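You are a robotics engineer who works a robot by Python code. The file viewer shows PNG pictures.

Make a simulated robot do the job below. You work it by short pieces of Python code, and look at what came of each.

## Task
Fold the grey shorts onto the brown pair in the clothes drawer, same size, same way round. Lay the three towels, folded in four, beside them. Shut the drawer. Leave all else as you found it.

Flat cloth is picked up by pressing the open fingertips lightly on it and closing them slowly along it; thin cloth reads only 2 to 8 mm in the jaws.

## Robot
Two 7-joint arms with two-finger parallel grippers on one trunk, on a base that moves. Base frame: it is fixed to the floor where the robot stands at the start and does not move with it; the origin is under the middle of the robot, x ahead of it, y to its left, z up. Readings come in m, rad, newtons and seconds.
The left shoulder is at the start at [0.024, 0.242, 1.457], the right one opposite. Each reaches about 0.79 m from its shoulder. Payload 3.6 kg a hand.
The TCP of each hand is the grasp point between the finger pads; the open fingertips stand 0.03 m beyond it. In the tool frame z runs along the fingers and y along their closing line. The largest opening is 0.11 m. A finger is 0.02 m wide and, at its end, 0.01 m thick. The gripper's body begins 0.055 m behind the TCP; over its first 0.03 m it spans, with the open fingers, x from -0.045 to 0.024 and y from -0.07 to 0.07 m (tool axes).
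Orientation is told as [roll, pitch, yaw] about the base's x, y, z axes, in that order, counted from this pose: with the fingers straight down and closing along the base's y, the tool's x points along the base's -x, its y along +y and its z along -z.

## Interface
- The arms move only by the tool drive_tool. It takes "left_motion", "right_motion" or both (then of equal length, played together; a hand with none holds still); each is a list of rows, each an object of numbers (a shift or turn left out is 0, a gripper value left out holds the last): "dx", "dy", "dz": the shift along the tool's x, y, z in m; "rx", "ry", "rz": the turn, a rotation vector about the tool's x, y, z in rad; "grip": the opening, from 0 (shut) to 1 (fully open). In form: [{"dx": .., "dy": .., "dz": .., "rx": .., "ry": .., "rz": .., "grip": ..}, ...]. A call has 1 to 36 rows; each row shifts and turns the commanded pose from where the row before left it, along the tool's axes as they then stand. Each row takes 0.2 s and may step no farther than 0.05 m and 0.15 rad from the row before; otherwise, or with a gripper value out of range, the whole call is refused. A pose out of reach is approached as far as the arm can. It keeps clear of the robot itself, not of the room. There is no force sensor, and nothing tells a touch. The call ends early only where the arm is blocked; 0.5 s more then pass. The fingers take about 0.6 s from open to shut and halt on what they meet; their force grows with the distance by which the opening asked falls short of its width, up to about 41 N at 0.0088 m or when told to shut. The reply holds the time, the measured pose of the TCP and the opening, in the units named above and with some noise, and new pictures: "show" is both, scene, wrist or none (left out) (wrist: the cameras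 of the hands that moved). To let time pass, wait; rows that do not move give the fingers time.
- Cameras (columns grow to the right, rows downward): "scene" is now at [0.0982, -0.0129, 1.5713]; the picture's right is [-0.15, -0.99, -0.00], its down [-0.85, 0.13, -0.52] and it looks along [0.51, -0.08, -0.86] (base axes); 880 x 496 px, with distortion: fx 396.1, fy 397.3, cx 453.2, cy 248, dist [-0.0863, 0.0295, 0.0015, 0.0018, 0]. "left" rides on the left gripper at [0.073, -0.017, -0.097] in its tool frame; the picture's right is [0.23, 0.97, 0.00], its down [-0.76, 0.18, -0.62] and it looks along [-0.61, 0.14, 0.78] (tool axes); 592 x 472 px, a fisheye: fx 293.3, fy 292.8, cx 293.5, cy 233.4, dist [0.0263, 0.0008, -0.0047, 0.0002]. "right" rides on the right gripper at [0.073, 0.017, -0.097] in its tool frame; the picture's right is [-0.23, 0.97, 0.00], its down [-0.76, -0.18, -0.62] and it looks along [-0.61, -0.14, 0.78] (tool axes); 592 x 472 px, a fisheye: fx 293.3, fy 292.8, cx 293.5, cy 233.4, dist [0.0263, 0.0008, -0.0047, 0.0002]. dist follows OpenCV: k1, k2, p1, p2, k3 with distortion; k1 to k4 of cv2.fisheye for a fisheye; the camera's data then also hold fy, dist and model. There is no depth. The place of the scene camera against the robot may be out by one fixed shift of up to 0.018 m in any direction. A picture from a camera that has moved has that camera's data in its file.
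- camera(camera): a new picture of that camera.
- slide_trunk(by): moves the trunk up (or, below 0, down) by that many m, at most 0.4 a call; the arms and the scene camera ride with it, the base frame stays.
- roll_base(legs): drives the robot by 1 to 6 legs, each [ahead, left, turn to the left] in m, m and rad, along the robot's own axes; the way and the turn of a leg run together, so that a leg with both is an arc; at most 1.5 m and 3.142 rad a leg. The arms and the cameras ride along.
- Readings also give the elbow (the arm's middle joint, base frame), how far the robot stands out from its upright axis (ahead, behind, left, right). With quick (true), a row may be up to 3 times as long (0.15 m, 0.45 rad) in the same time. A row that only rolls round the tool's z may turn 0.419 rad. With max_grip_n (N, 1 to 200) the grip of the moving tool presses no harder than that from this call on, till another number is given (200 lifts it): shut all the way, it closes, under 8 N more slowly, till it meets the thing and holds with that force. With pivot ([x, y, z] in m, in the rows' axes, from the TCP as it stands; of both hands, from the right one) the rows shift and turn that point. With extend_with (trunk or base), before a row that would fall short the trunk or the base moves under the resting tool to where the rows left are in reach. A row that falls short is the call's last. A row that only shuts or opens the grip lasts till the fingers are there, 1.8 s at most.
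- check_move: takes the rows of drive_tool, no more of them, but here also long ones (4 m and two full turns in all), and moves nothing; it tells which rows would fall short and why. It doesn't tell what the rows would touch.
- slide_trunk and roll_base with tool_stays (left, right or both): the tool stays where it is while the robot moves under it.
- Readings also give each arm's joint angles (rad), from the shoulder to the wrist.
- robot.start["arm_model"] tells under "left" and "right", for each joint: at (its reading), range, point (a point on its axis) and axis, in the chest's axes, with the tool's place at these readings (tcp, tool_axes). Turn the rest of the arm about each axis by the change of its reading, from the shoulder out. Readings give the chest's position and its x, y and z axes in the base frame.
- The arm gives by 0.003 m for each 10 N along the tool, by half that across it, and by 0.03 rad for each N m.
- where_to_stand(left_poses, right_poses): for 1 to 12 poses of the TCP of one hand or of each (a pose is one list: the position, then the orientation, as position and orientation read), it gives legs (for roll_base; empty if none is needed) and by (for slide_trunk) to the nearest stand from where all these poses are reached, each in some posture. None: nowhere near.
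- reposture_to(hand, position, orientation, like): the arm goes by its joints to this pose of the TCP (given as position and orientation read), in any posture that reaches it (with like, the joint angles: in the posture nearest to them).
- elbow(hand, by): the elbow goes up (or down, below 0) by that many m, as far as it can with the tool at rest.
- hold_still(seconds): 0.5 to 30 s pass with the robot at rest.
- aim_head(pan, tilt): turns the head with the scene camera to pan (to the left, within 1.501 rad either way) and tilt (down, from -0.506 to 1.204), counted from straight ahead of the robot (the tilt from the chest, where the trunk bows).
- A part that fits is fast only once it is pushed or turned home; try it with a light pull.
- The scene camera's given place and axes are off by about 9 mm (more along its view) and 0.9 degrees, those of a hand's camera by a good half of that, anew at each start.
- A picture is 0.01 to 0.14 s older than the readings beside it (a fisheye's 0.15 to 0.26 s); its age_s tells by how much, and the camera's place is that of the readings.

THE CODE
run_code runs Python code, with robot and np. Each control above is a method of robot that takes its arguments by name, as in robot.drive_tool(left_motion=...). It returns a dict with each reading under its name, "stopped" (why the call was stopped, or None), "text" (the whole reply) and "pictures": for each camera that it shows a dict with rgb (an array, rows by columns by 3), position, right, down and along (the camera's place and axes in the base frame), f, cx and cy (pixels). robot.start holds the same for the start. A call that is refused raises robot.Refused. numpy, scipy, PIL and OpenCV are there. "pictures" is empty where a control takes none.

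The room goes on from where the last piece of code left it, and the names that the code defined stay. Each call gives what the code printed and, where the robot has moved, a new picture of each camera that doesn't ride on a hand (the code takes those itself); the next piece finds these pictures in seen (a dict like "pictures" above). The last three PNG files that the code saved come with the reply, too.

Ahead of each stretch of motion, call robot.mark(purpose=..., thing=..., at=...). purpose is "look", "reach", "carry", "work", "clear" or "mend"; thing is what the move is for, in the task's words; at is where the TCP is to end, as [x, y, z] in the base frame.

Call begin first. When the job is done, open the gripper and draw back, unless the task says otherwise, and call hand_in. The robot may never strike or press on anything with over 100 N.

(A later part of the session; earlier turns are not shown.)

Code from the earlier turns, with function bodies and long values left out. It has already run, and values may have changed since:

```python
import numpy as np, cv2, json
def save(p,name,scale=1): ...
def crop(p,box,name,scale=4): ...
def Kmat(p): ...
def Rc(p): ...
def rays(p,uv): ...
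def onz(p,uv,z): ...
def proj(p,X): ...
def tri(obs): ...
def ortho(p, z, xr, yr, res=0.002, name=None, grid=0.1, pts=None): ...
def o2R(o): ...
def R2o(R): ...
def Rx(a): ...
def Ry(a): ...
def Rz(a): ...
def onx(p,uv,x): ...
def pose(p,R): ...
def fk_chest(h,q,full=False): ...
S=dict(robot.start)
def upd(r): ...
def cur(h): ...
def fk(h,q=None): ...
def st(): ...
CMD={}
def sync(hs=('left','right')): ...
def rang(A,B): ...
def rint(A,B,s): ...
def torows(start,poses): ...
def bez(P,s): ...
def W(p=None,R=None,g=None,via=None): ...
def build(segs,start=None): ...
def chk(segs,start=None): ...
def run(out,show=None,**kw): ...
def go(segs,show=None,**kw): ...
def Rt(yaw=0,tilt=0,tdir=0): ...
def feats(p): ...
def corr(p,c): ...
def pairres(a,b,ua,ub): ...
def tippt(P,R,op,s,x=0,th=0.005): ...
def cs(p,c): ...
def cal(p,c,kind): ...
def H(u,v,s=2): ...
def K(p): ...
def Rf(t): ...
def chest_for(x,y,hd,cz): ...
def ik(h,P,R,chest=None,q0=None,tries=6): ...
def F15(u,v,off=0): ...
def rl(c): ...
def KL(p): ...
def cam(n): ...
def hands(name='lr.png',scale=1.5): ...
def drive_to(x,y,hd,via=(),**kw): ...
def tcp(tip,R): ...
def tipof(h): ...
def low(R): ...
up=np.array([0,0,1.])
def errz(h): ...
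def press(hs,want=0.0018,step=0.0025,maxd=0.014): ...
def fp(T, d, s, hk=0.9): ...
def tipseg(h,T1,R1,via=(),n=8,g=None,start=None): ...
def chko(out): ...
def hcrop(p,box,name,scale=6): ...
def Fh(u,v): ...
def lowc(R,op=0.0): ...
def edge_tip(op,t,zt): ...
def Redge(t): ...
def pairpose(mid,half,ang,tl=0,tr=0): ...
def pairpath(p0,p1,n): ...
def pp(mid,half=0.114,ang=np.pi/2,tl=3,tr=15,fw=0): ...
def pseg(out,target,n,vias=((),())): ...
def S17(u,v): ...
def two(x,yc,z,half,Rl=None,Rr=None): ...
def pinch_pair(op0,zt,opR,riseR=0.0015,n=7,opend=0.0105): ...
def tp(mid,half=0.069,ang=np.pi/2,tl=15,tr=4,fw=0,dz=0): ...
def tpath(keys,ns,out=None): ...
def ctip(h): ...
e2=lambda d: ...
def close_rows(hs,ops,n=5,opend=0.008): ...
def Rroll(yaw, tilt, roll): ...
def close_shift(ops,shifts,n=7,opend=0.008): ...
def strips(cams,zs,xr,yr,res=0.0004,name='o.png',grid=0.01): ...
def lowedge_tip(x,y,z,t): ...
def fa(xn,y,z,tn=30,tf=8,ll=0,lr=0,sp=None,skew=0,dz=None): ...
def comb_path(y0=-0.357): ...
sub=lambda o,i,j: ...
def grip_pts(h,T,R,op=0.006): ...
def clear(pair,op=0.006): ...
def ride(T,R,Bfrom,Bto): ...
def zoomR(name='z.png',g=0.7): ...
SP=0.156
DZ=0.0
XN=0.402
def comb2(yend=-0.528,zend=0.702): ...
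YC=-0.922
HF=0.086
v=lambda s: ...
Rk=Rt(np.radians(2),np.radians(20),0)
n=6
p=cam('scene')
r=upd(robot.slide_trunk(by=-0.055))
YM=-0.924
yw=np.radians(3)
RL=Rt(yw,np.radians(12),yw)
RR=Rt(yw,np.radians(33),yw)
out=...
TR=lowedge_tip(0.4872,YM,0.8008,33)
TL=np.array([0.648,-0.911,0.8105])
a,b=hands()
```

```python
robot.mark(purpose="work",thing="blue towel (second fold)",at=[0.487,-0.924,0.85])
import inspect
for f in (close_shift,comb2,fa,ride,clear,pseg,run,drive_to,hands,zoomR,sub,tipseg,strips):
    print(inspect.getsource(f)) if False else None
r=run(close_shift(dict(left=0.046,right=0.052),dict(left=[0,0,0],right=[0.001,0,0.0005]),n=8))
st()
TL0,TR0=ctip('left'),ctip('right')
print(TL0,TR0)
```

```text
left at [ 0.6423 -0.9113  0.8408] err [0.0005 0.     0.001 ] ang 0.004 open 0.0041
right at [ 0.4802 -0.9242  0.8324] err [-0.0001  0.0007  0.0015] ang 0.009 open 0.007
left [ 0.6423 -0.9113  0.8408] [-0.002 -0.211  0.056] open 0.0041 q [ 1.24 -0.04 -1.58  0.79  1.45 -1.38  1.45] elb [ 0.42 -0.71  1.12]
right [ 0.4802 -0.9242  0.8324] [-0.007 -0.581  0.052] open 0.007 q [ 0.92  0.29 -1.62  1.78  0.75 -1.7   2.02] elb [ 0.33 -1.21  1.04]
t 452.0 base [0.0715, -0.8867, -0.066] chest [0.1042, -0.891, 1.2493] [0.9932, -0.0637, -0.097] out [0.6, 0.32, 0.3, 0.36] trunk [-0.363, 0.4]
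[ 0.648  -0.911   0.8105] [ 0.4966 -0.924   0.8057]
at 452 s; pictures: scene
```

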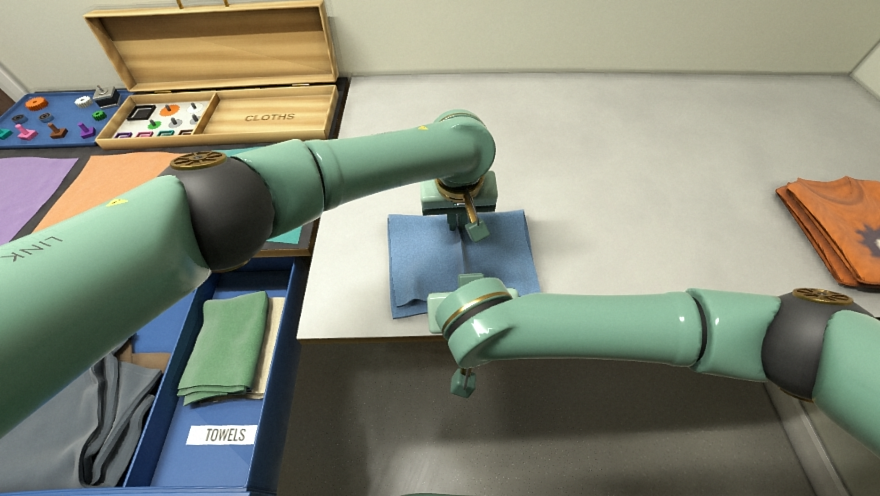

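```python
st()
print(RL.round(3),RR.round(3),TL0,TR0)
run(pseg({},((TL0+up*0.05,RL),(TR0+up*0.05,RR)),4))
st()
hands()
```

```text
left [ 0.6423 -0.9113  0.8408] [-0.002 -0.211  0.056] open 0.0041 q [ 1.24 -0.04 -1.58  0.79  1.45 -1.38  1.45] elb [ 0.42 -0.71  1.12]
right [ 0.4802 -0.9242  0.8324] [-0.007 -0.581  0.052] open 0.007 q [ 0.92  0.29 -1.62  1.78  0.75 -1.7   2.02] elb [ 0.33 -1.21  1.04]
t 452.0 base [0.0715, -0.8867, -0.066] chest [0.1042, -0.891, 1.2493] [0.9932, -0.0637, -0.097] out [0.6, 0.32, 0.3, 0.36] trunk [-0.363, 0.4]
[[-0.977 -0.052  0.208]
 [-0.051  0.999  0.011]
 [-0.208 -0.    -0.978]] [[-0.838 -0.052  0.544]
 [-0.044  0.999  0.029]
 [-0.545 -0.    -0.839]] [ 0.648  -0.911   0.8105] [ 0.4966 -0.924   0.8057]
left at [ 0.6419 -0.911   0.8894] err [ 0.0001  0.0003 -0.0004] ang 0.004 open 0.0041
right at [ 0.4802 -0.9248  0.8799] err [-0.0001  0.0001 -0.001 ] ang 0.007 open 0.007
left [ 0.6419 -0.911   0.8894] [-0.002 -0.211  0.056] open 0.0041 q [ 1.31  0.04 -1.54  0.97  1.52 -1.52  1.57] elb [ 0.43 -0.69  1.14]
right [ 0.4802 -0.9248  0.8799] [-0.007 -0.577  0.052] open 0.007 q [ 0.96  0.31 -1.55  1.9   0.89 -1.87  2.06] elb [ 0.34 -1.22  1.05]
t 453.3 base [0.0715, -0.8867, -0.066] chest [0.1049, -0.8913, 1.2496] [0.9932, -0.0636, -0.0974] out [0.6, 0.32, 0.3, 0.36] trunk [-0.363, 0.4]
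at 453 s; pictures: scene, lr.png
```

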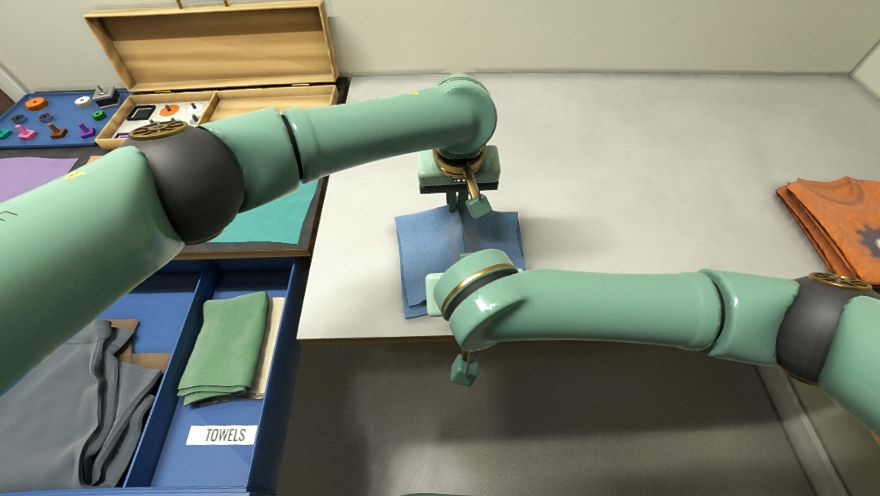

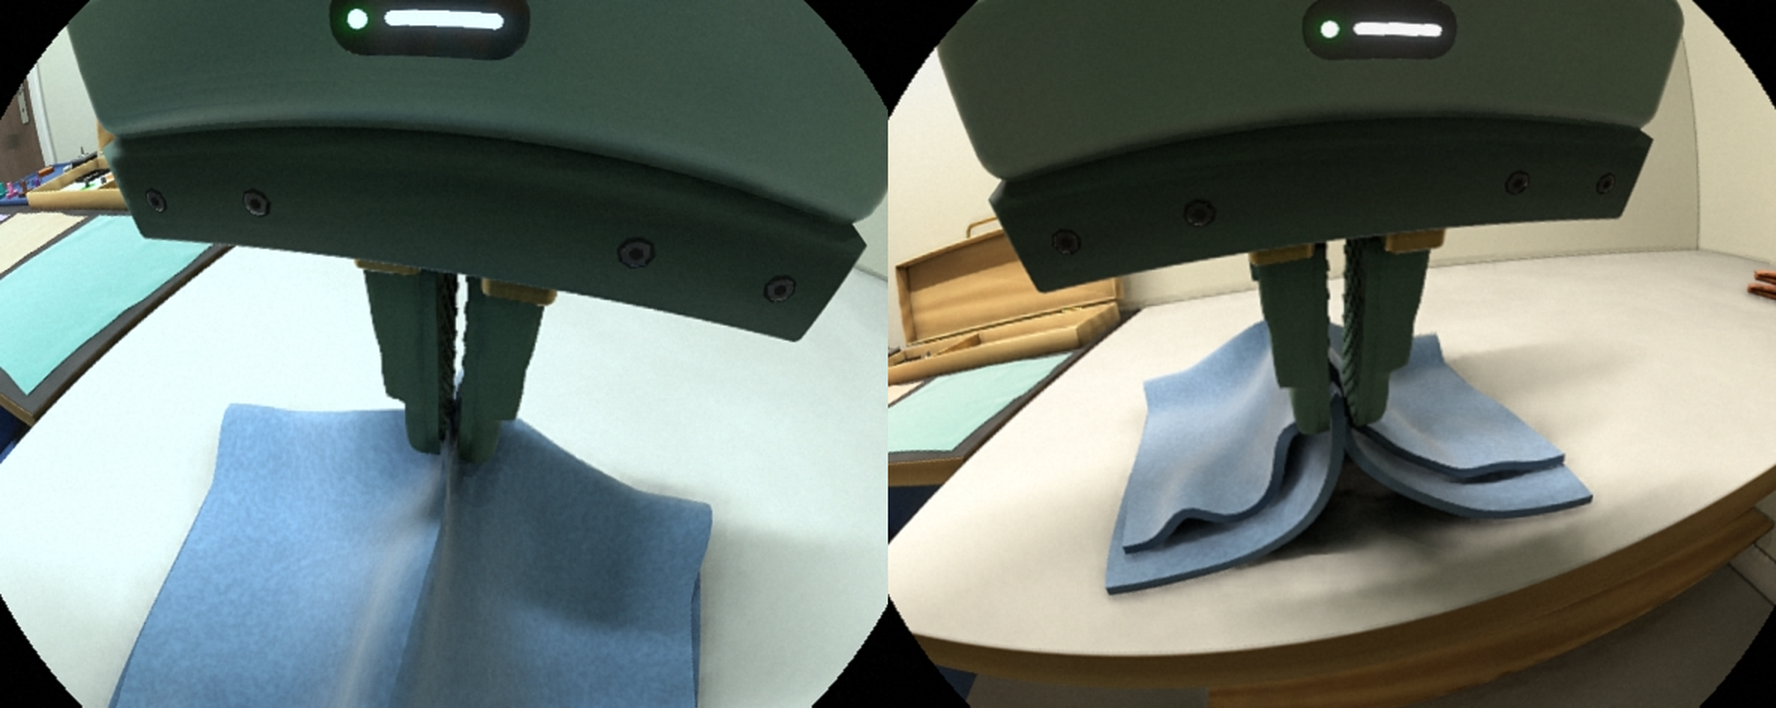

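```python
zoomR()
print(SP,DZ,XN)
```

```text
0.156 0.0 0.402
at 453 s; pictures: z.png
```

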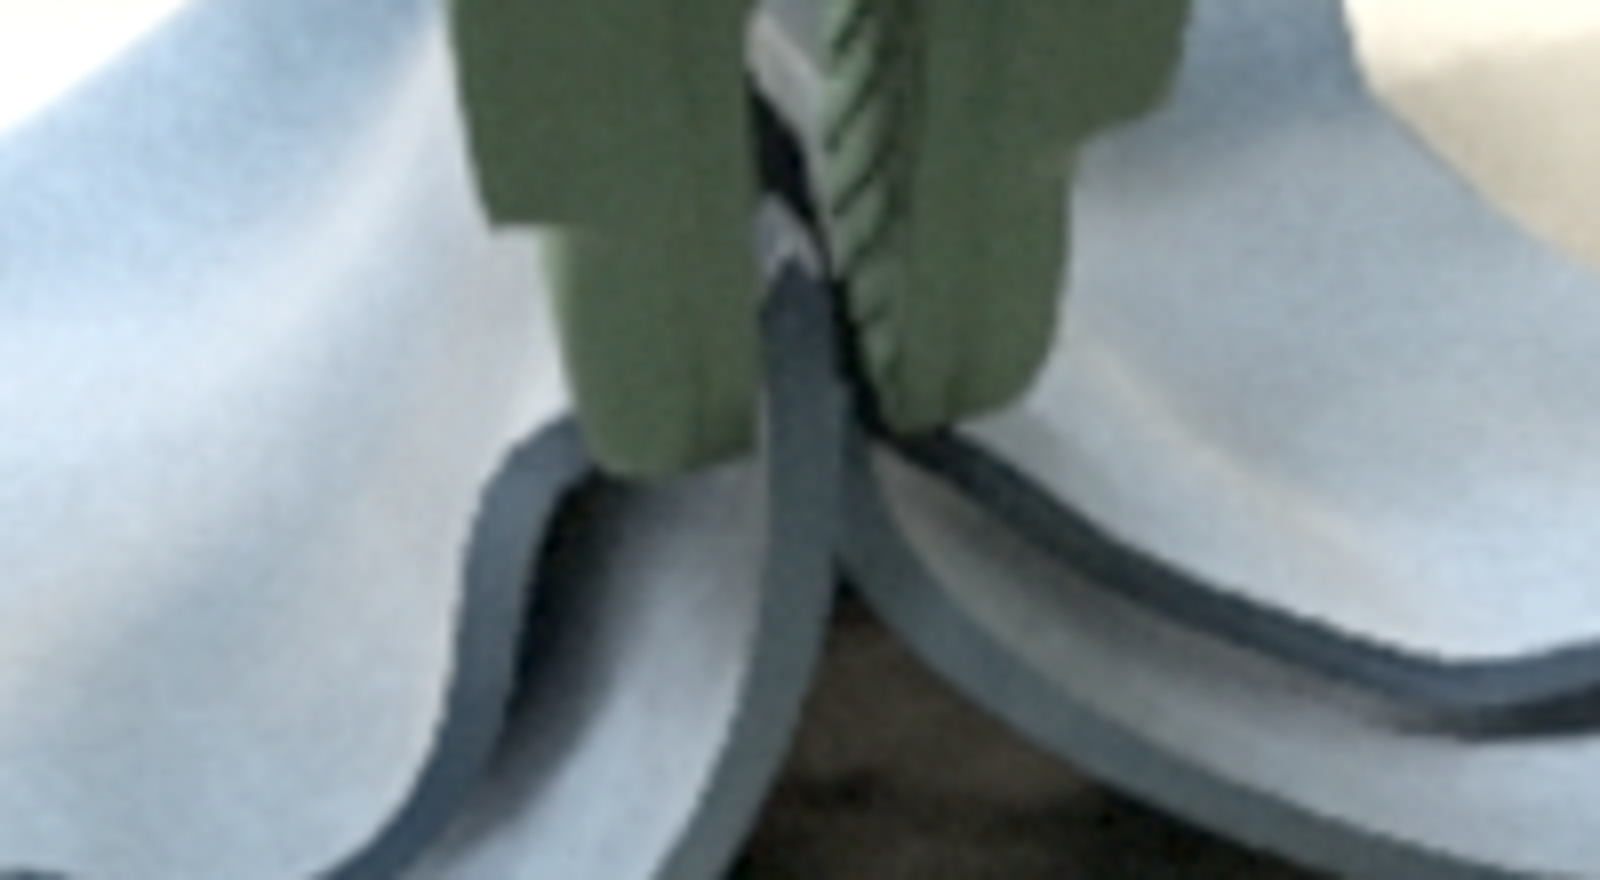

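```python
SP=0.154; DZ=0.0; BD=(-0.02,-0.50,-0.13)
B0=tuple(S['robot x, y, heading'])
tgt=[ride(T,R,BD,B0) for T,R in fa(0.403,-0.36,0.985,27,10,-20,-20)]
print([t[0] for t in tgt])
o=pseg({},tgt,10,([TL0+up*0.165],[TR0+up*0.165]))
for h in o:
    P=np.array([CMD[h][0]]+[x[0] for x in o[h]]); print(h,np.linalg.norm(np.diff(P,axis=0),axis=1).round(3))
print([round(float(np.linalg.norm((a[0]+0.03*a[1][:,2])-(b[0]+0.03*b[1][:,2]))),4) for a,b in zip(o['left'],o['right'])])
ok=chko(o)
```

```text
[array([ 0.6384, -0.7101,  0.985 ]), array([ 0.4847, -0.7199,  0.985 ])]
left [0.022 0.02  0.02  0.02  0.022 0.024 0.027 0.03  0.034 0.037]
right [0.022 0.021 0.02  0.021 0.022 0.025 0.027 0.031 0.034 0.038]
[0.1521, 0.1521, 0.1522, 0.1523, 0.1525, 0.1527, 0.153, 0.1533, 0.1536, 0.154]
chk n=10: every row is in reach
at 453 s; pictures: scene
```

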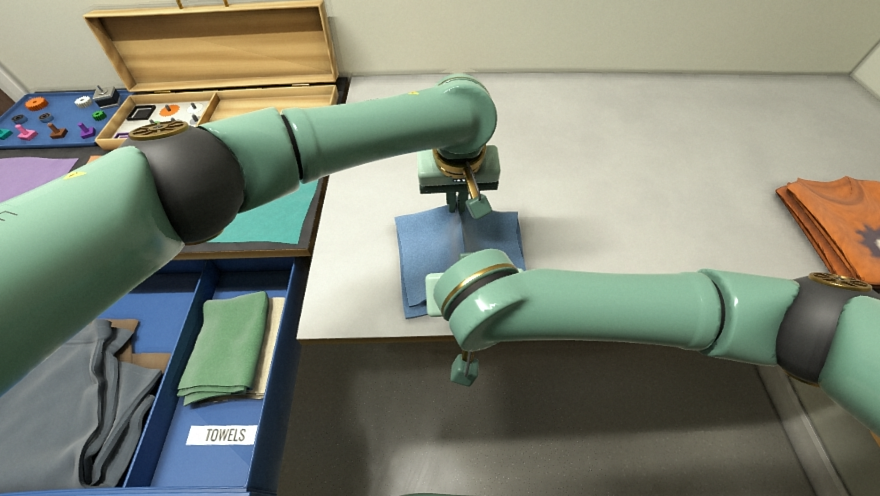

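```python
robot.mark(purpose="carry",thing="blue towel, folded in four",at=[0.40,-0.535,0.745])
run(o); st(); hands()
```

```text
left at [ 0.6339 -0.7201  1.0119] err [ 0.0001  0.0004 -0.0009] ang 0.002 open 0.0041
right at [ 0.472  -0.7289  1.008 ] err [ 0.0003  0.001  -0.0021] ang 0.003 open 0.0067
left [ 0.6339 -0.7201  1.0119] [ 0.353 -0.162  0.003] open 0.0041 q [ 1.6   0.48 -1.65  1.45  1.91 -2.08  1.78] elb [ 0.44 -0.55  1.22]
right [ 0.472  -0.7289  1.008 ] [ 0.386 -0.44  -0.106] open 0.0067 q [ 1.11 -0.16 -1.35  1.66  1.15 -1.85  2.15] elb [ 0.37 -1.07  1.09]
t 456.4 base [0.0715, -0.8867, -0.066] chest [0.1051, -0.8908, 1.2491] [0.9932, -0.0636, -0.0978] out [0.59, 0.32, 0.43, 0.3] trunk [-0.363, 0.4]
at 456 s; pictures: scene, lr.png
```

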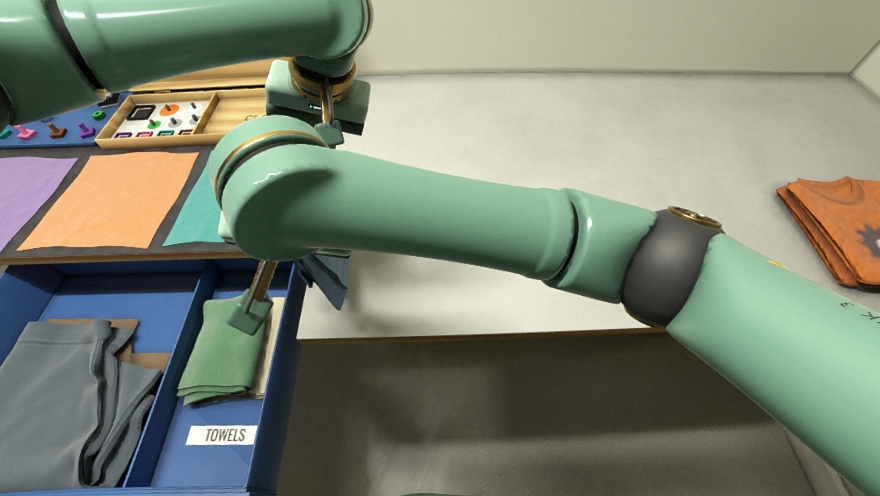

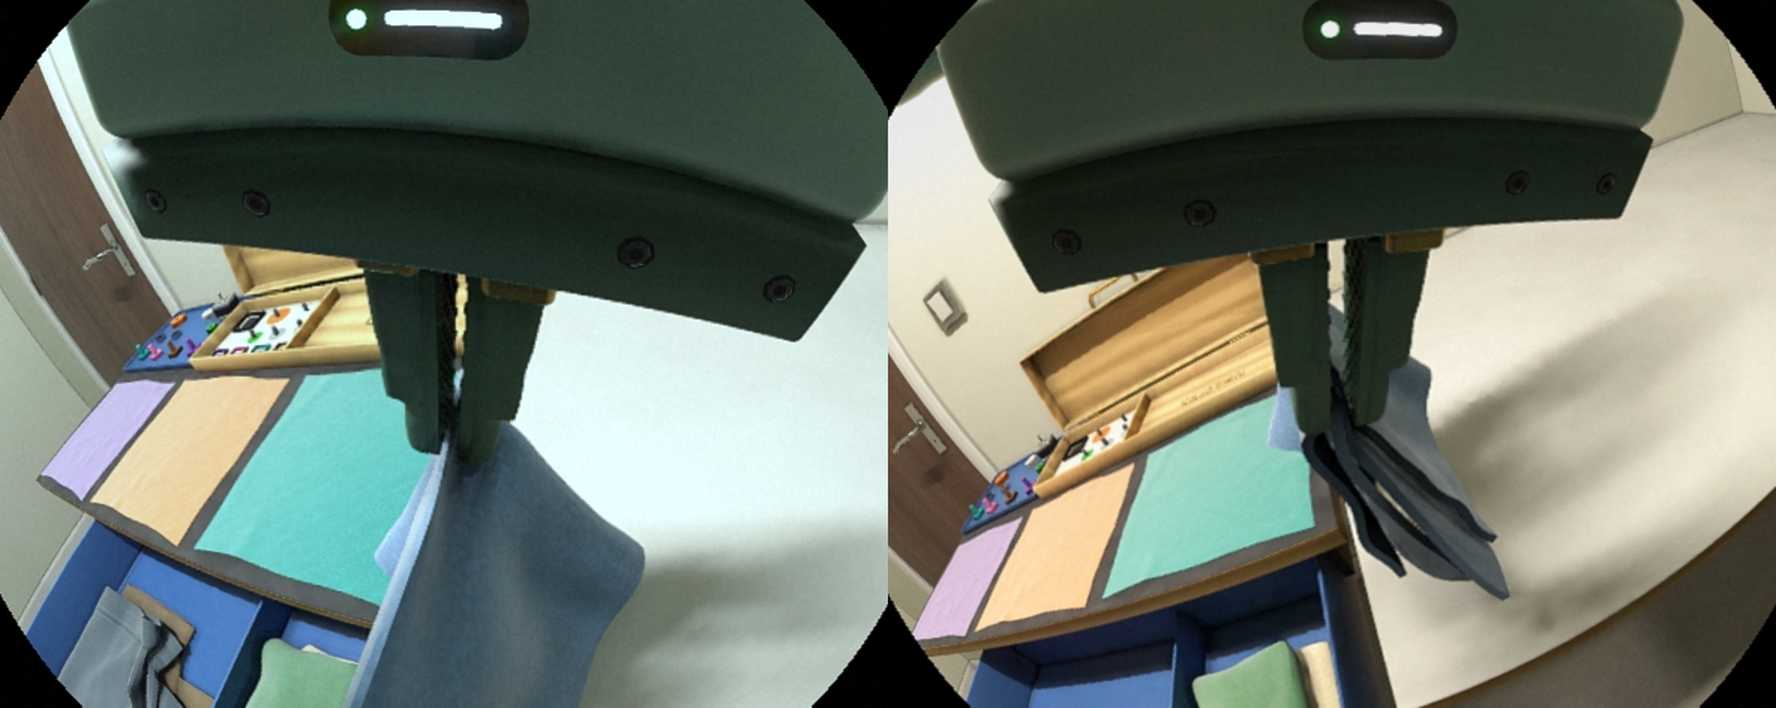

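```python
hd=S['robot x, y, heading'][2]
drive_to(*BD,via=[(-0.02,-0.84,hd)])
r=upd(robot.aim_head(pan=0.2,tilt=1.05)); sync()
st(); hands()
print(tipof('left'),tipof('right'))
```

```text
[] base [-0.0259, -0.4947, -0.121]
left [ 0.5478 -0.3601  1.0111] [ 0.351 -0.166 -0.052] open 0.0041 q [ 1.59  0.48 -1.65  1.45  1.91 -2.07  1.79] elb [ 0.36 -0.18  1.22]
right [ 0.3858 -0.3597  1.0081] [ 0.388 -0.44  -0.164] open 0.0067 q [ 1.11 -0.16 -1.35  1.66  1.15 -1.85  2.14] elb [ 0.27 -0.7   1.09]
t 463.9 base [-0.0259, -0.4951, -0.121] chest [0.01, -0.5001, 1.2489] [0.9878, -0.1214, -0.0978] out [0.59, 0.29, 0.43, 0.3] trunk [-0.362, 0.401]
[ 0.553  -0.35    0.9833] [ 0.3993 -0.3504  0.983 ]
at 464 s; pictures: scene, lr.png
```

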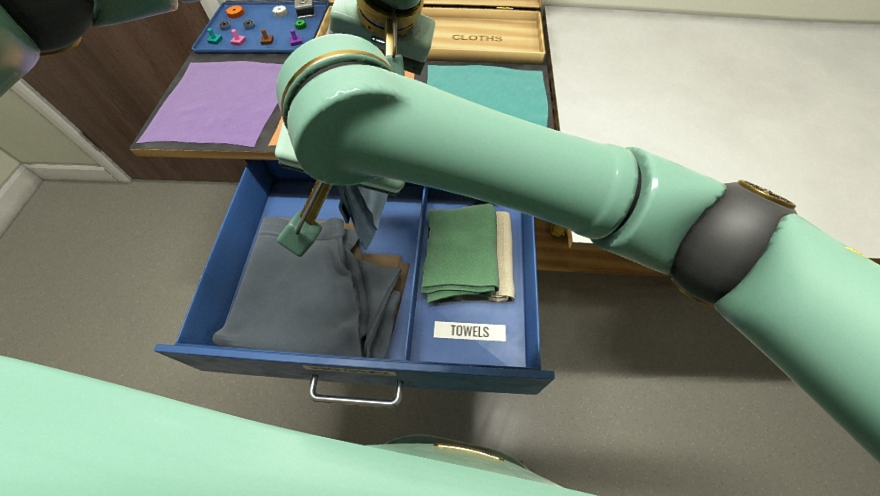

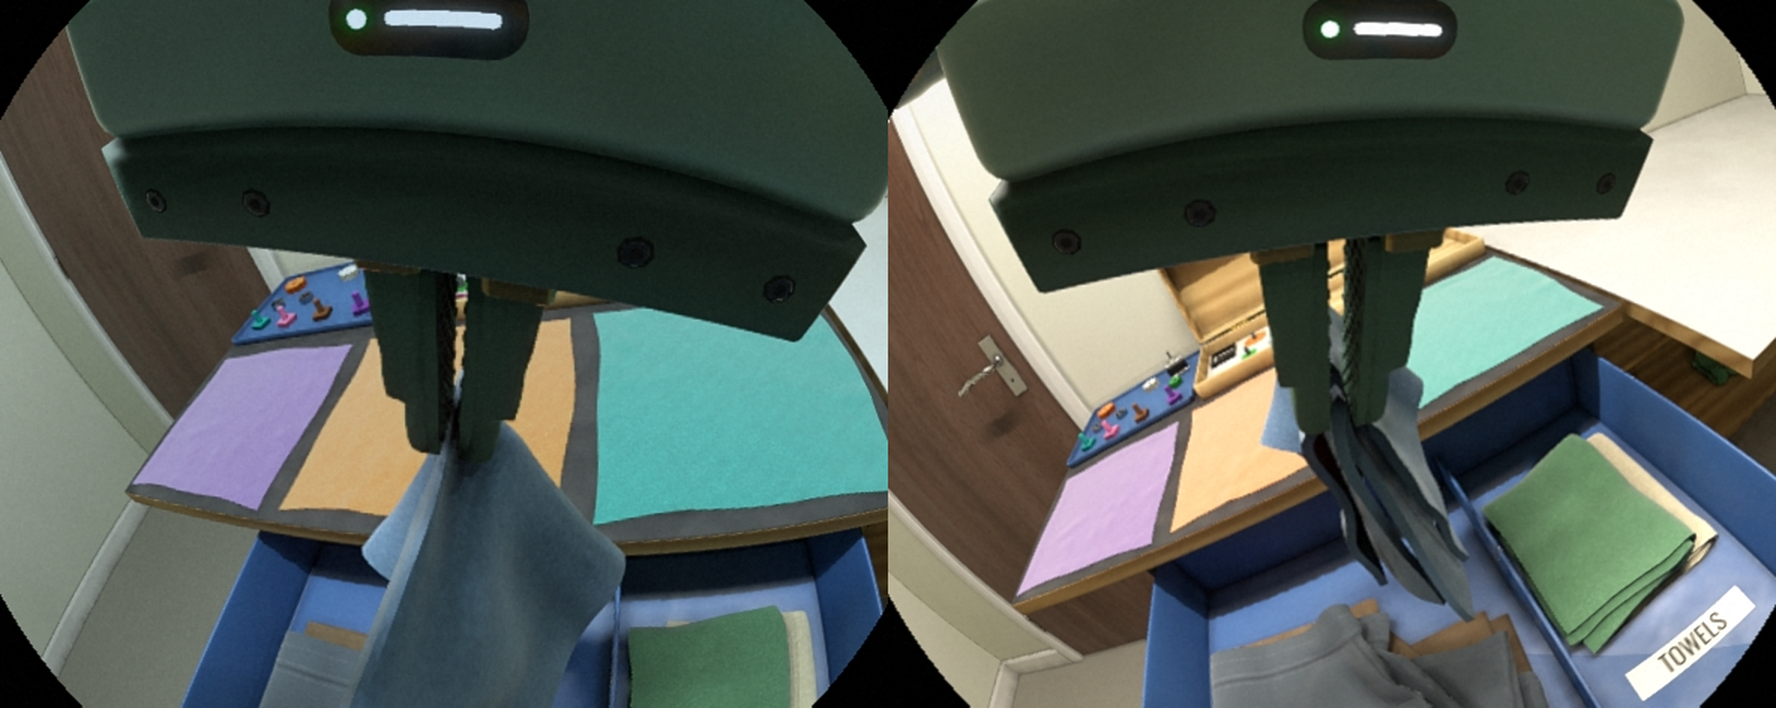

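```python
s=cam('scene'); a,b=cam('left'),cam('right')
strips([s,b,a],[0.68],(0.33,0.65),(-0.65,-0.36),0.0005,'o.png',0.02)
crop(s,(320,160,560,330),'c.png',5)
```

```text
at 464 s; pictures: o.png, c.png
```

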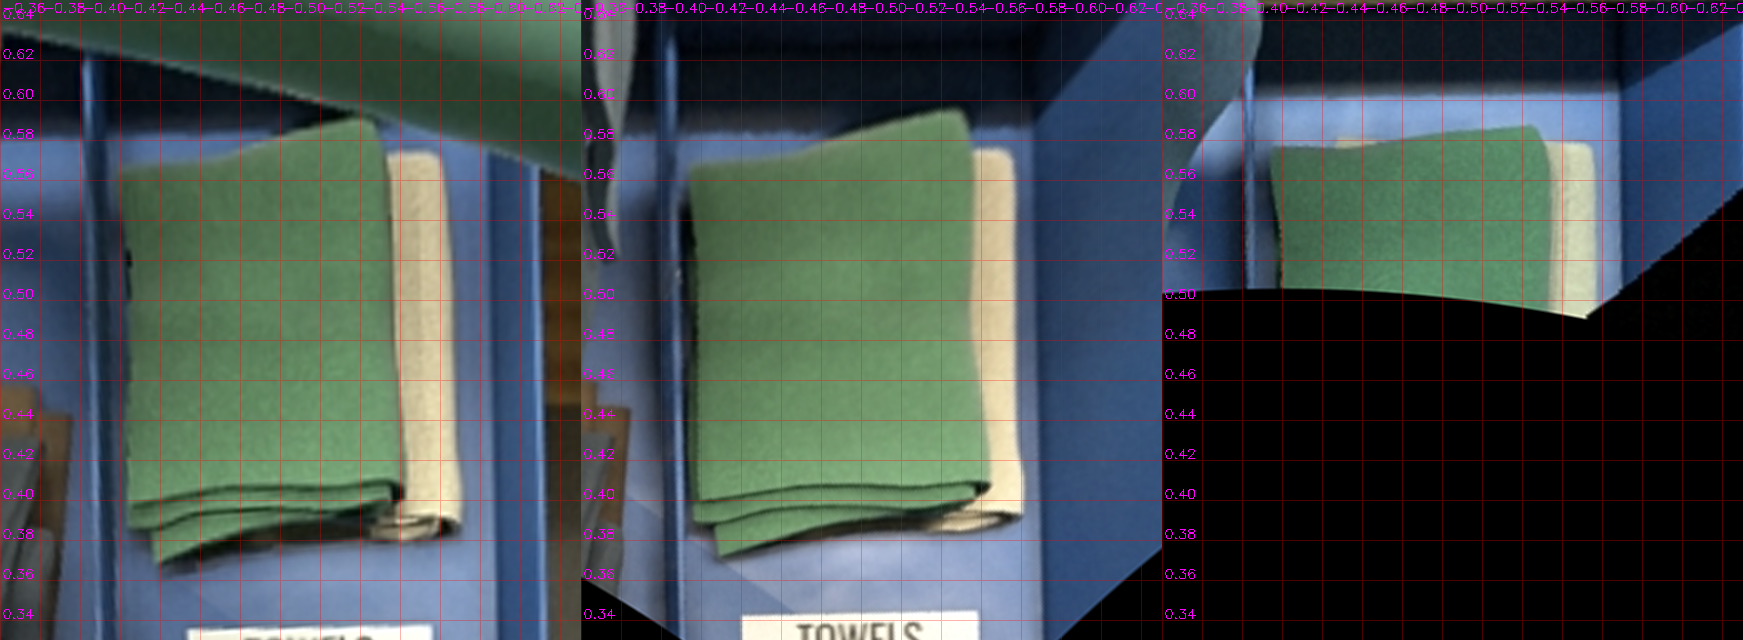

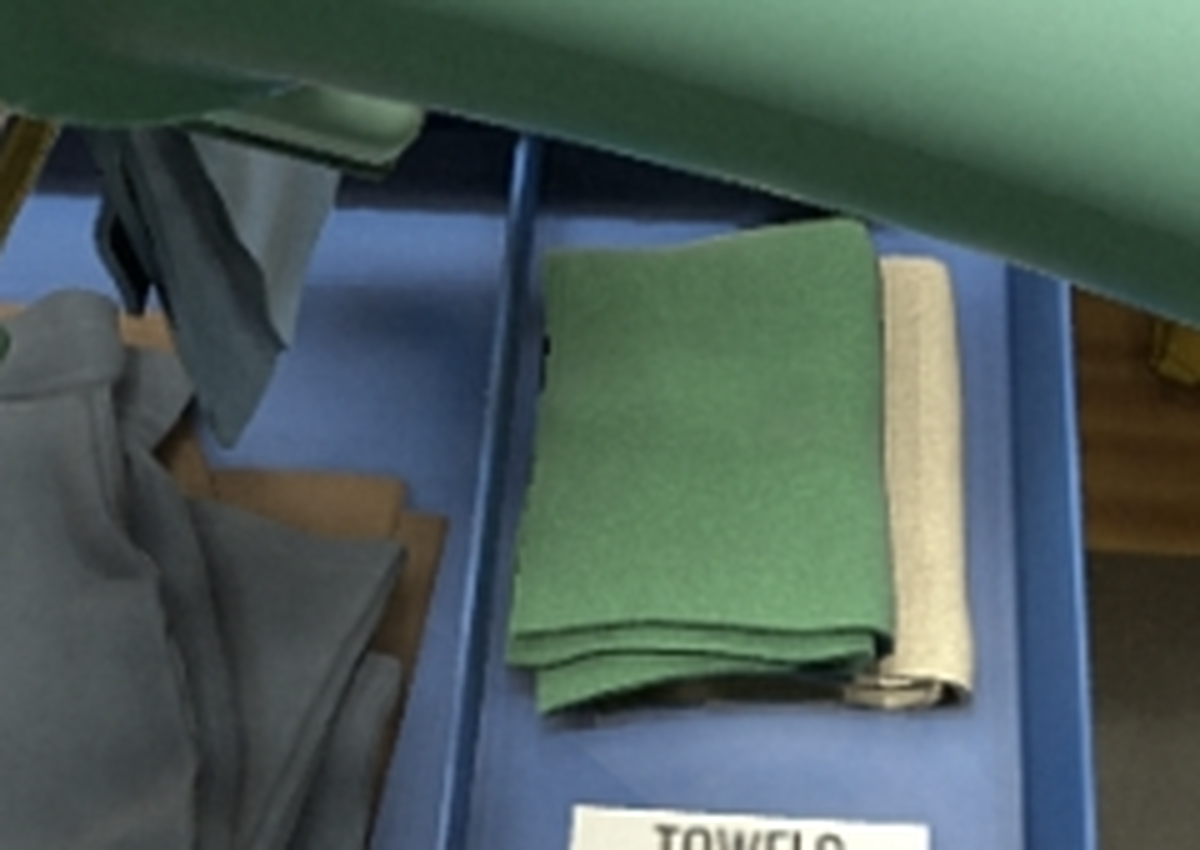

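```python
r=upd(robot.slide_trunk(by=-0.08)); sync(); st()
print(tipof('left'),tipof('right'))
XN=0.402
o=pseg({},fa(XN,-0.343,0.806,26,10,-24,-25,dz=-0.002),6,([np.array([XN+SP,-0.33,0.84])],[np.array([XN,-0.33,0.84])]))
o2=pseg({h:list(o[h]) for h in o},fa(XN,-0.375,0.795,26,10,-24,-24,dz=-0.004),2)
pseg(o2,fa(XN,-0.41,0.782,25,10,-22,-22,dz=-0.003),1)
pseg(o2,fa(XN,-0.46,0.757,24,10,-20,-20,dz=-0.002),2)
pseg(o2,fa(XN,-0.485,0.742,23,10,-16,-16,dz=-0.001),1)
pseg(o2,fa(XN,-0.535,0.718,22,10,-1,-1),3)
chko(o2)
for i in range(len(o2['left'])):
    pair=[(o2[h][i][0]+0.03*o2[h][i][1][:,2],o2[h][i][1]) for h in('left','right')]
    print(i,pair[1][0].round(3),clear(pair))
print(clear(pair,0.046))
```

```text
left [ 0.547  -0.3598  0.9315] [ 0.351 -0.166 -0.05 ] open 0.0041 q [ 1.79  0.51 -1.83  1.58  1.96 -1.94  1.83] elb [ 0.38 -0.18  1.17]
right [ 0.3858 -0.36    0.9286] [ 0.389 -0.44  -0.164] open 0.0067 q [ 0.79 -0.3  -1.1   1.72  0.92 -2.14  1.96] elb [ 0.22 -0.65  0.94]
t 465.5 base [-0.026, -0.495, -0.121] chest [0.0333, -0.503, 1.1688] [0.9791, -0.1203, -0.1641] out [0.59, 0.29, 0.44, 0.31] trunk [-0.282, 0.481]
[ 0.5522 -0.3497  0.9037] [ 0.3993 -0.3507  0.9035]
chk n=15: every row is in reach
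0 [ 0.4   -0.345  0.883] {}
1 [ 0.401 -0.341  0.864] {}
2 [ 0.401 -0.338  0.847] {}
3 [ 0.402 -0.338  0.832] {}
4 [ 0.402 -0.34   0.818] {}
5 [ 0.402 -0.343  0.806] {}
6 [ 0.402 -0.359  0.8  ] {}
7 [ 0.402 -0.375  0.795] {}
8 [ 0.402 -0.41   0.782] {}
9 [ 0.402 -0.435  0.77 ] {'l-bench': 0.0261}
10 [ 0.402 -0.46   0.757] {'l-bench': 0.0197}
11 [ 0.402 -0.485  0.742] {'l-bench': 0.0175}
12 [ 0.402 -0.502  0.734] {'l-bench': 0.0175}
13 [ 0.402 -0.518  0.726] {'l-bench': 0.0175, 'r-wall': 0.0284}
14 [ 0.402 -0.535  0.718] {'l-bench': 0.0174, 'r-wall': 0.0238}
{'l-bench': 0.0174, 'r-wall': 0.0238}
at 466 s; pictures: scene
```

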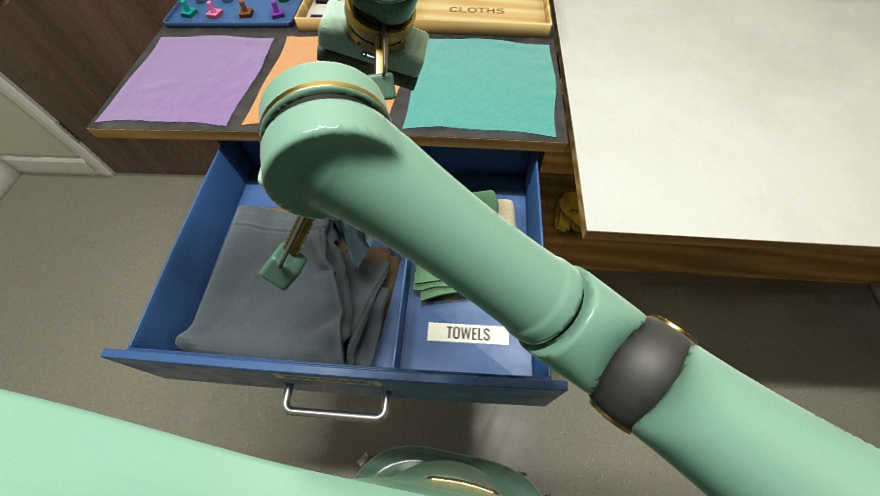

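```python
run(sub(o2,0,6)); st(); hands()
```

```text
left at [ 0.5514 -0.356   0.8308] err [ 0.0006 -0.001  -0.0002] ang 0.006 open 0.0041
right at [ 0.3896 -0.3547  0.8296] err [ 0.0008 -0.0003 -0.0008] ang 0.008 open 0.0067
left [ 0.5514 -0.356   0.8308] [ 0.424 -0.162 -0.077] open 0.0041 q [ 1.58  0.42 -1.88  1.42  1.72 -1.82  1.76] elb [ 0.38 -0.2   1.11]
right [ 0.3896 -0.3547  0.8296] [ 0.473 -0.414 -0.199] open 0.0067 q [ 0.75 -0.16 -1.25  1.58  0.7  -1.62  1.83] elb [ 0.21 -0.69  0.92]
t 468.1 base [-0.0259, -0.495, -0.121] chest [0.0338, -0.5028, 1.1693] [0.9791, -0.1203, -0.1639] out [0.59, 0.29, 0.42, 0.3] trunk [-0.282, 0.481]
at 468 s; pictures: scene, lr.png
```

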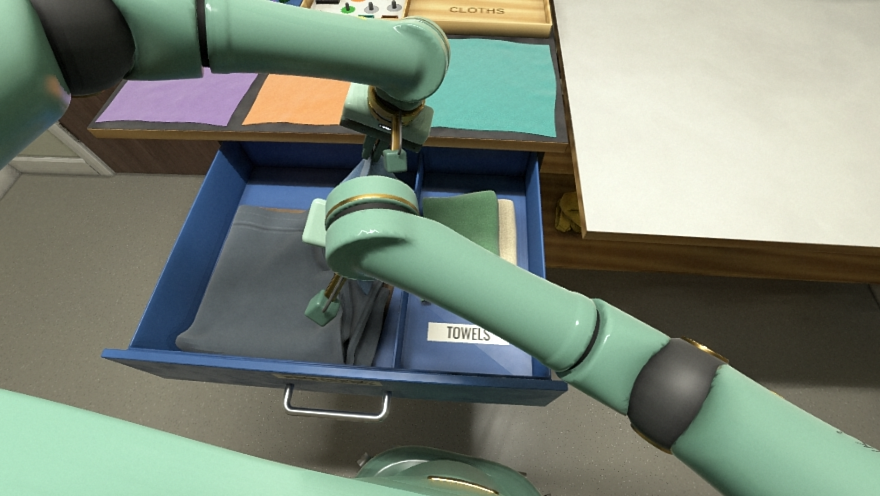

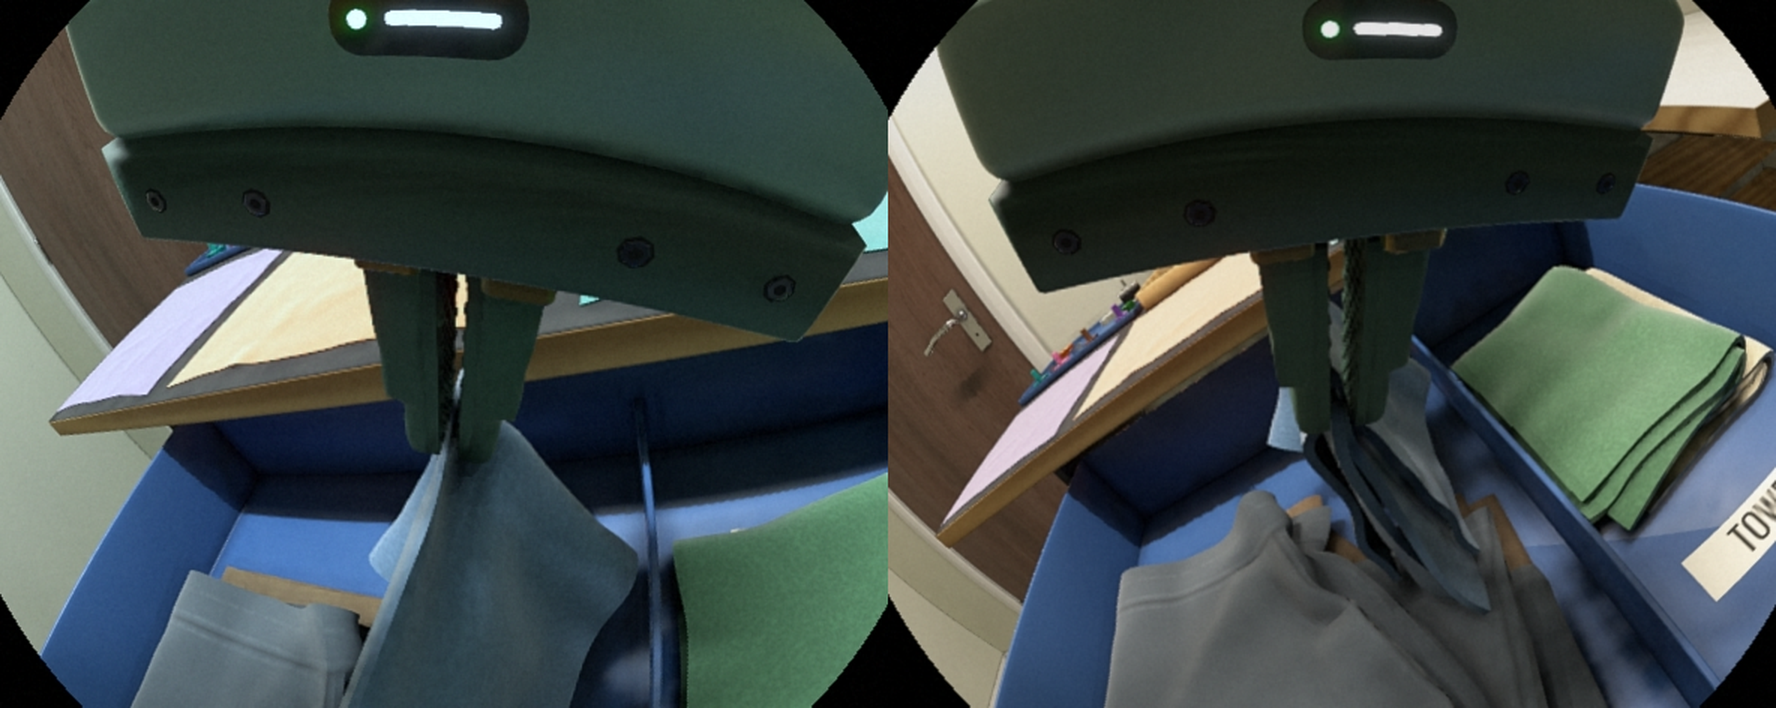

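```python
run(sub(o2,6,12)); st(); hands()
```

```text
left at [ 0.5513 -0.4944  0.7696] err [ 0.0005 -0.0013  0.0002] ang 0.007 open 0.0041
right at [ 0.3906 -0.4934  0.7686] err [ 0.0003 -0.0008  0.0001] ang 0.002 open 0.0067
left [ 0.5513 -0.4944  0.7696] [ 0.288 -0.168 -0.054] open 0.0041 q [ 1.41  0.02 -1.8   0.94  1.64 -1.65  1.65] elb [ 0.37 -0.32  1.06]
right [ 0.3906 -0.4934  0.7686] [ 0.304 -0.386 -0.117] open 0.0067 q [ 0.7   0.19 -1.21  1.78  0.8  -1.63  1.7 ] elb [ 0.19 -0.8   0.9 ]
t 470.7 base [-0.0259, -0.495, -0.121] chest [0.034, -0.5031, 1.1692] [0.9791, -0.1203, -0.1642] out [0.61, 0.29, 0.3, 0.33] trunk [-0.282, 0.481]
at 471 s; pictures: scene, lr.png
```

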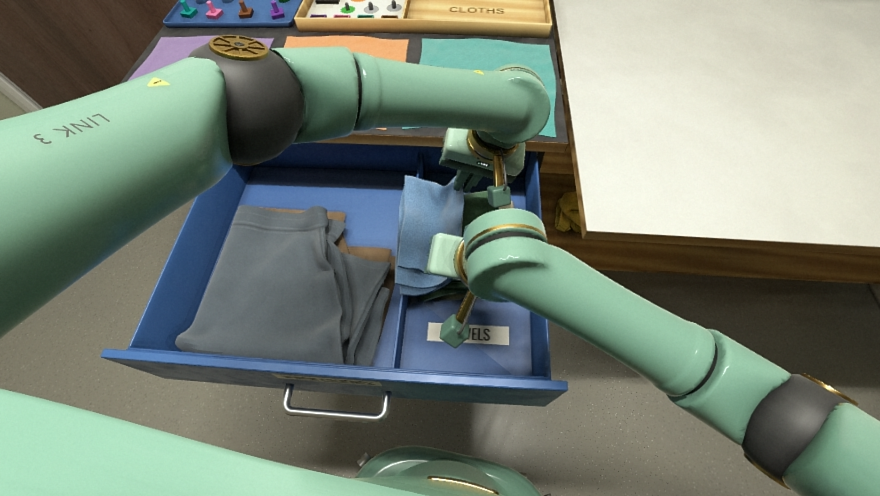

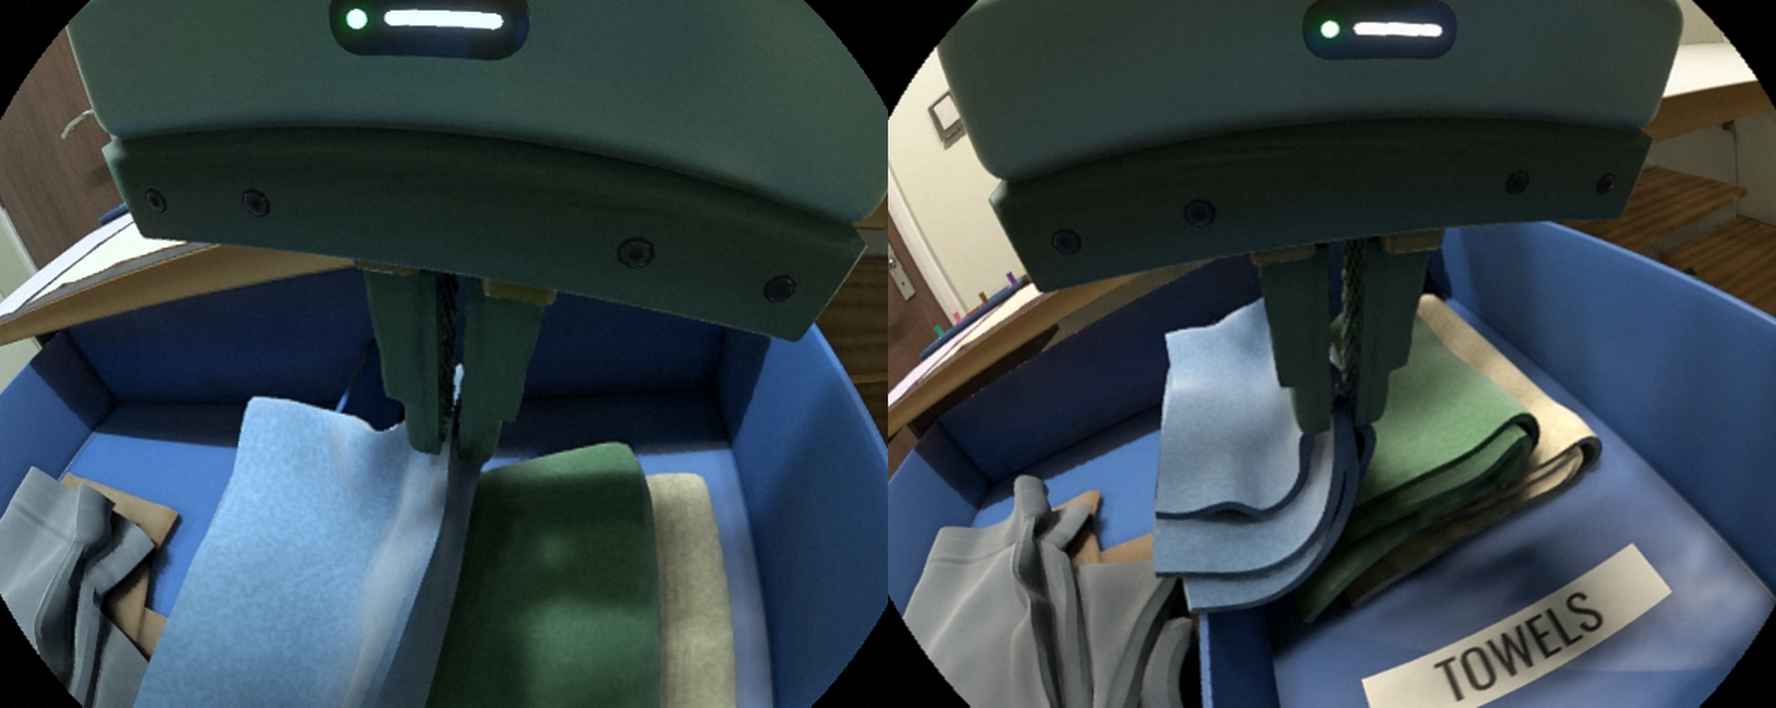

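```python
s=cam('scene'); a,b=cam('left'),cam('right')
strips([s,b,a],[0.72],(0.33,0.65),(-0.65,-0.36),0.0005,'o.png',0.02)
print('near-left top corner',tri([(s,(395,282)),(b,F15(1156,513,888))]))
print('far-left top corner',tri([(s,(405,176)),(a,F15(249,398,0)),(b,F15(1167,334,888))]))
print('green near right',onz(b,[F15(1532,413,888)],0.69))
print('green far right',tri([(a,F15(625,445,0))]*1+[(s,(494,191))]))
crop(s,(360,140,580,330),'c.png',5)
```

```text
near-left top corner (array([ 0.3746, -0.4135,  0.7442]), [array([ 5.2, -4. ]), array([ 10.8, -15.2])])
far-left top corner (array([ 0.5674, -0.3916,  0.7363]), [array([-0.7, -0.7]), array([ 0.2, -2.8]), array([-1.,  1.])])
green near right [[ 0.4097 -0.5613  0.69  ]]
green far right (array([ 0.6155, -0.5487,  0.6496]), [array([-0.8, -2. ]), array([-0.2, -0.8])])
at 471 s; pictures: o.png, c.png
```

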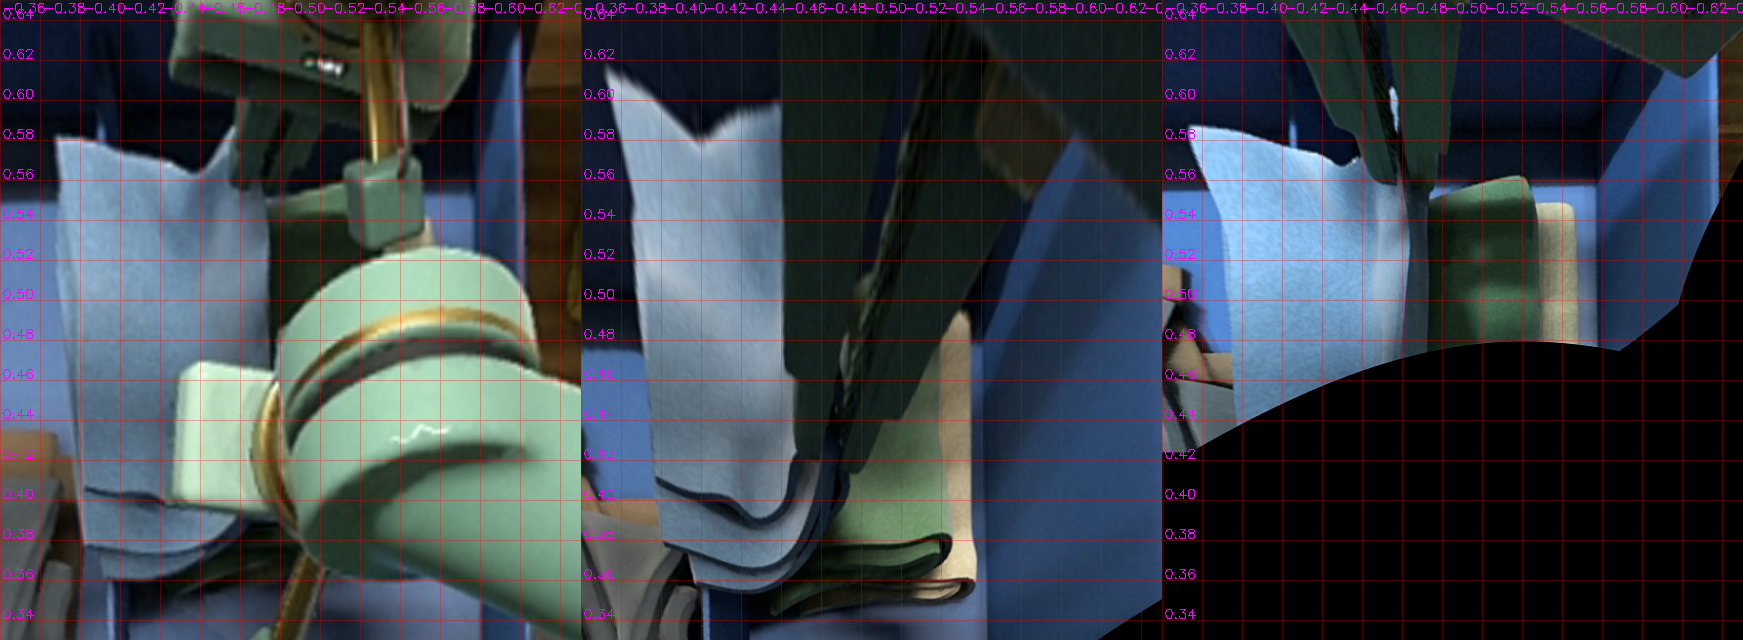

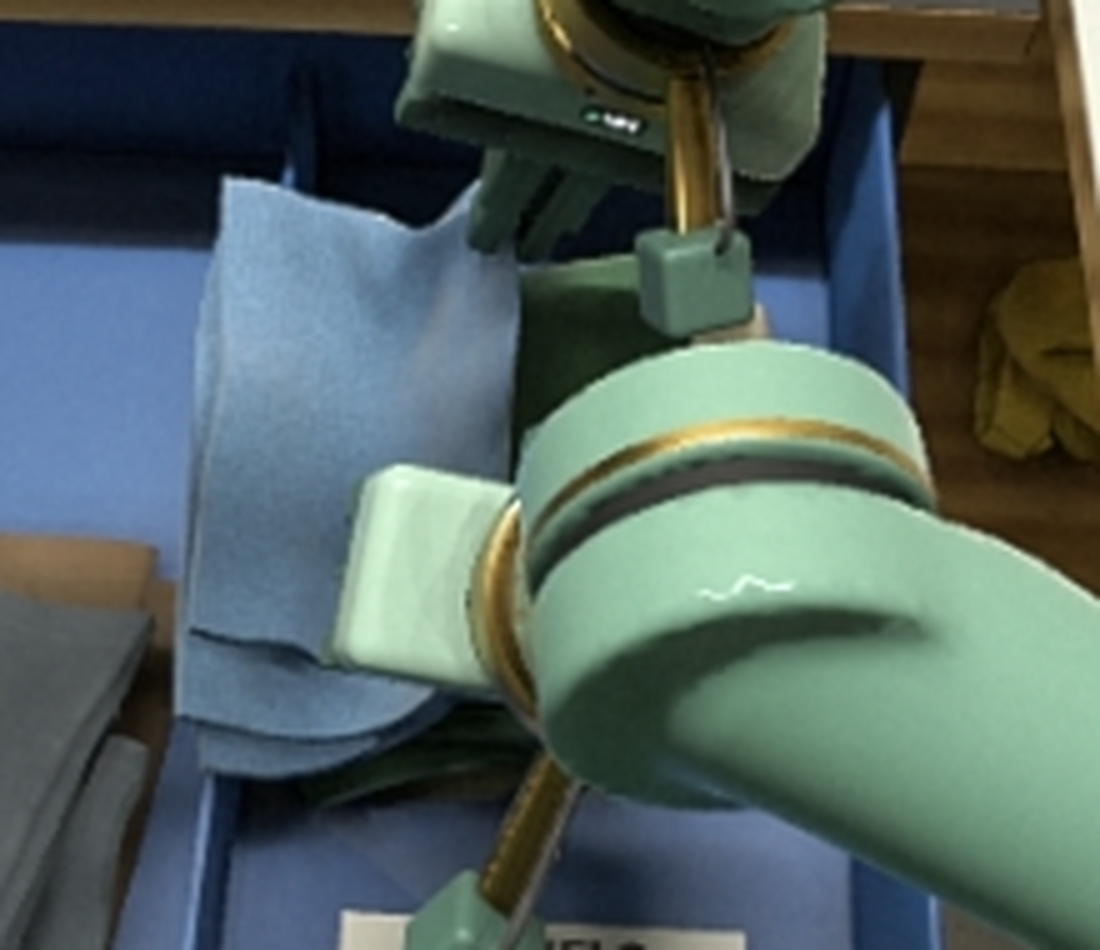

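```python
P=fa(0.406,-0.537,0.722,22,11,-2,-2)
print(clear(P),clear(P,0.046))
o=pseg({},P,4,([np.array([0.405+SP,-0.52,0.738])],[np.array([0.405,-0.52,0.738])]))
if chko(o): run(o)
st(); a,b=hands(); s=cam('scene')
strips([s,b,a],[0.71],(0.33,0.65),(-0.65,-0.36),0.0005,'o.png',0.02)
```

```text
{'l-bench': 0.0155, 'r-wall': 0.0263} {'l-wall': 0.0275, 'l-bench': 0.0155, 'r-wall': 0.0263}
chk n=4: every row is in reach
left at [ 0.555  -0.539   0.7516] err [ 0.0007 -0.001   0.0002] ang 0.005 open 0.0041
right at [ 0.395  -0.5383  0.75  ] err [ 0.0002 -0.0003  0.0002] ang 0.004 open 0.0063
left [ 0.555  -0.539   0.7516] [ 0.04 -0.19 -0.01] open 0.0041 q [ 1.35  0.01 -1.72  0.89  1.54 -1.38  1.53] elb [ 0.36 -0.32  1.04]
right [ 0.395  -0.5383  0.75  ] [ 0.042 -0.385 -0.016] open 0.0063 q [ 0.73  0.2  -1.24  1.74  0.85 -1.84  1.73] elb [ 0.19 -0.8   0.91]
t 472.2 base [-0.0259, -0.495, -0.121] chest [0.0338, -0.5031, 1.1694] [0.9791, -0.1203, -0.164] out [0.61, 0.29, 0.3, 0.34] trunk [-0.282, 0.481]
at 473 s; pictures: scene, lr.png, o.png
```

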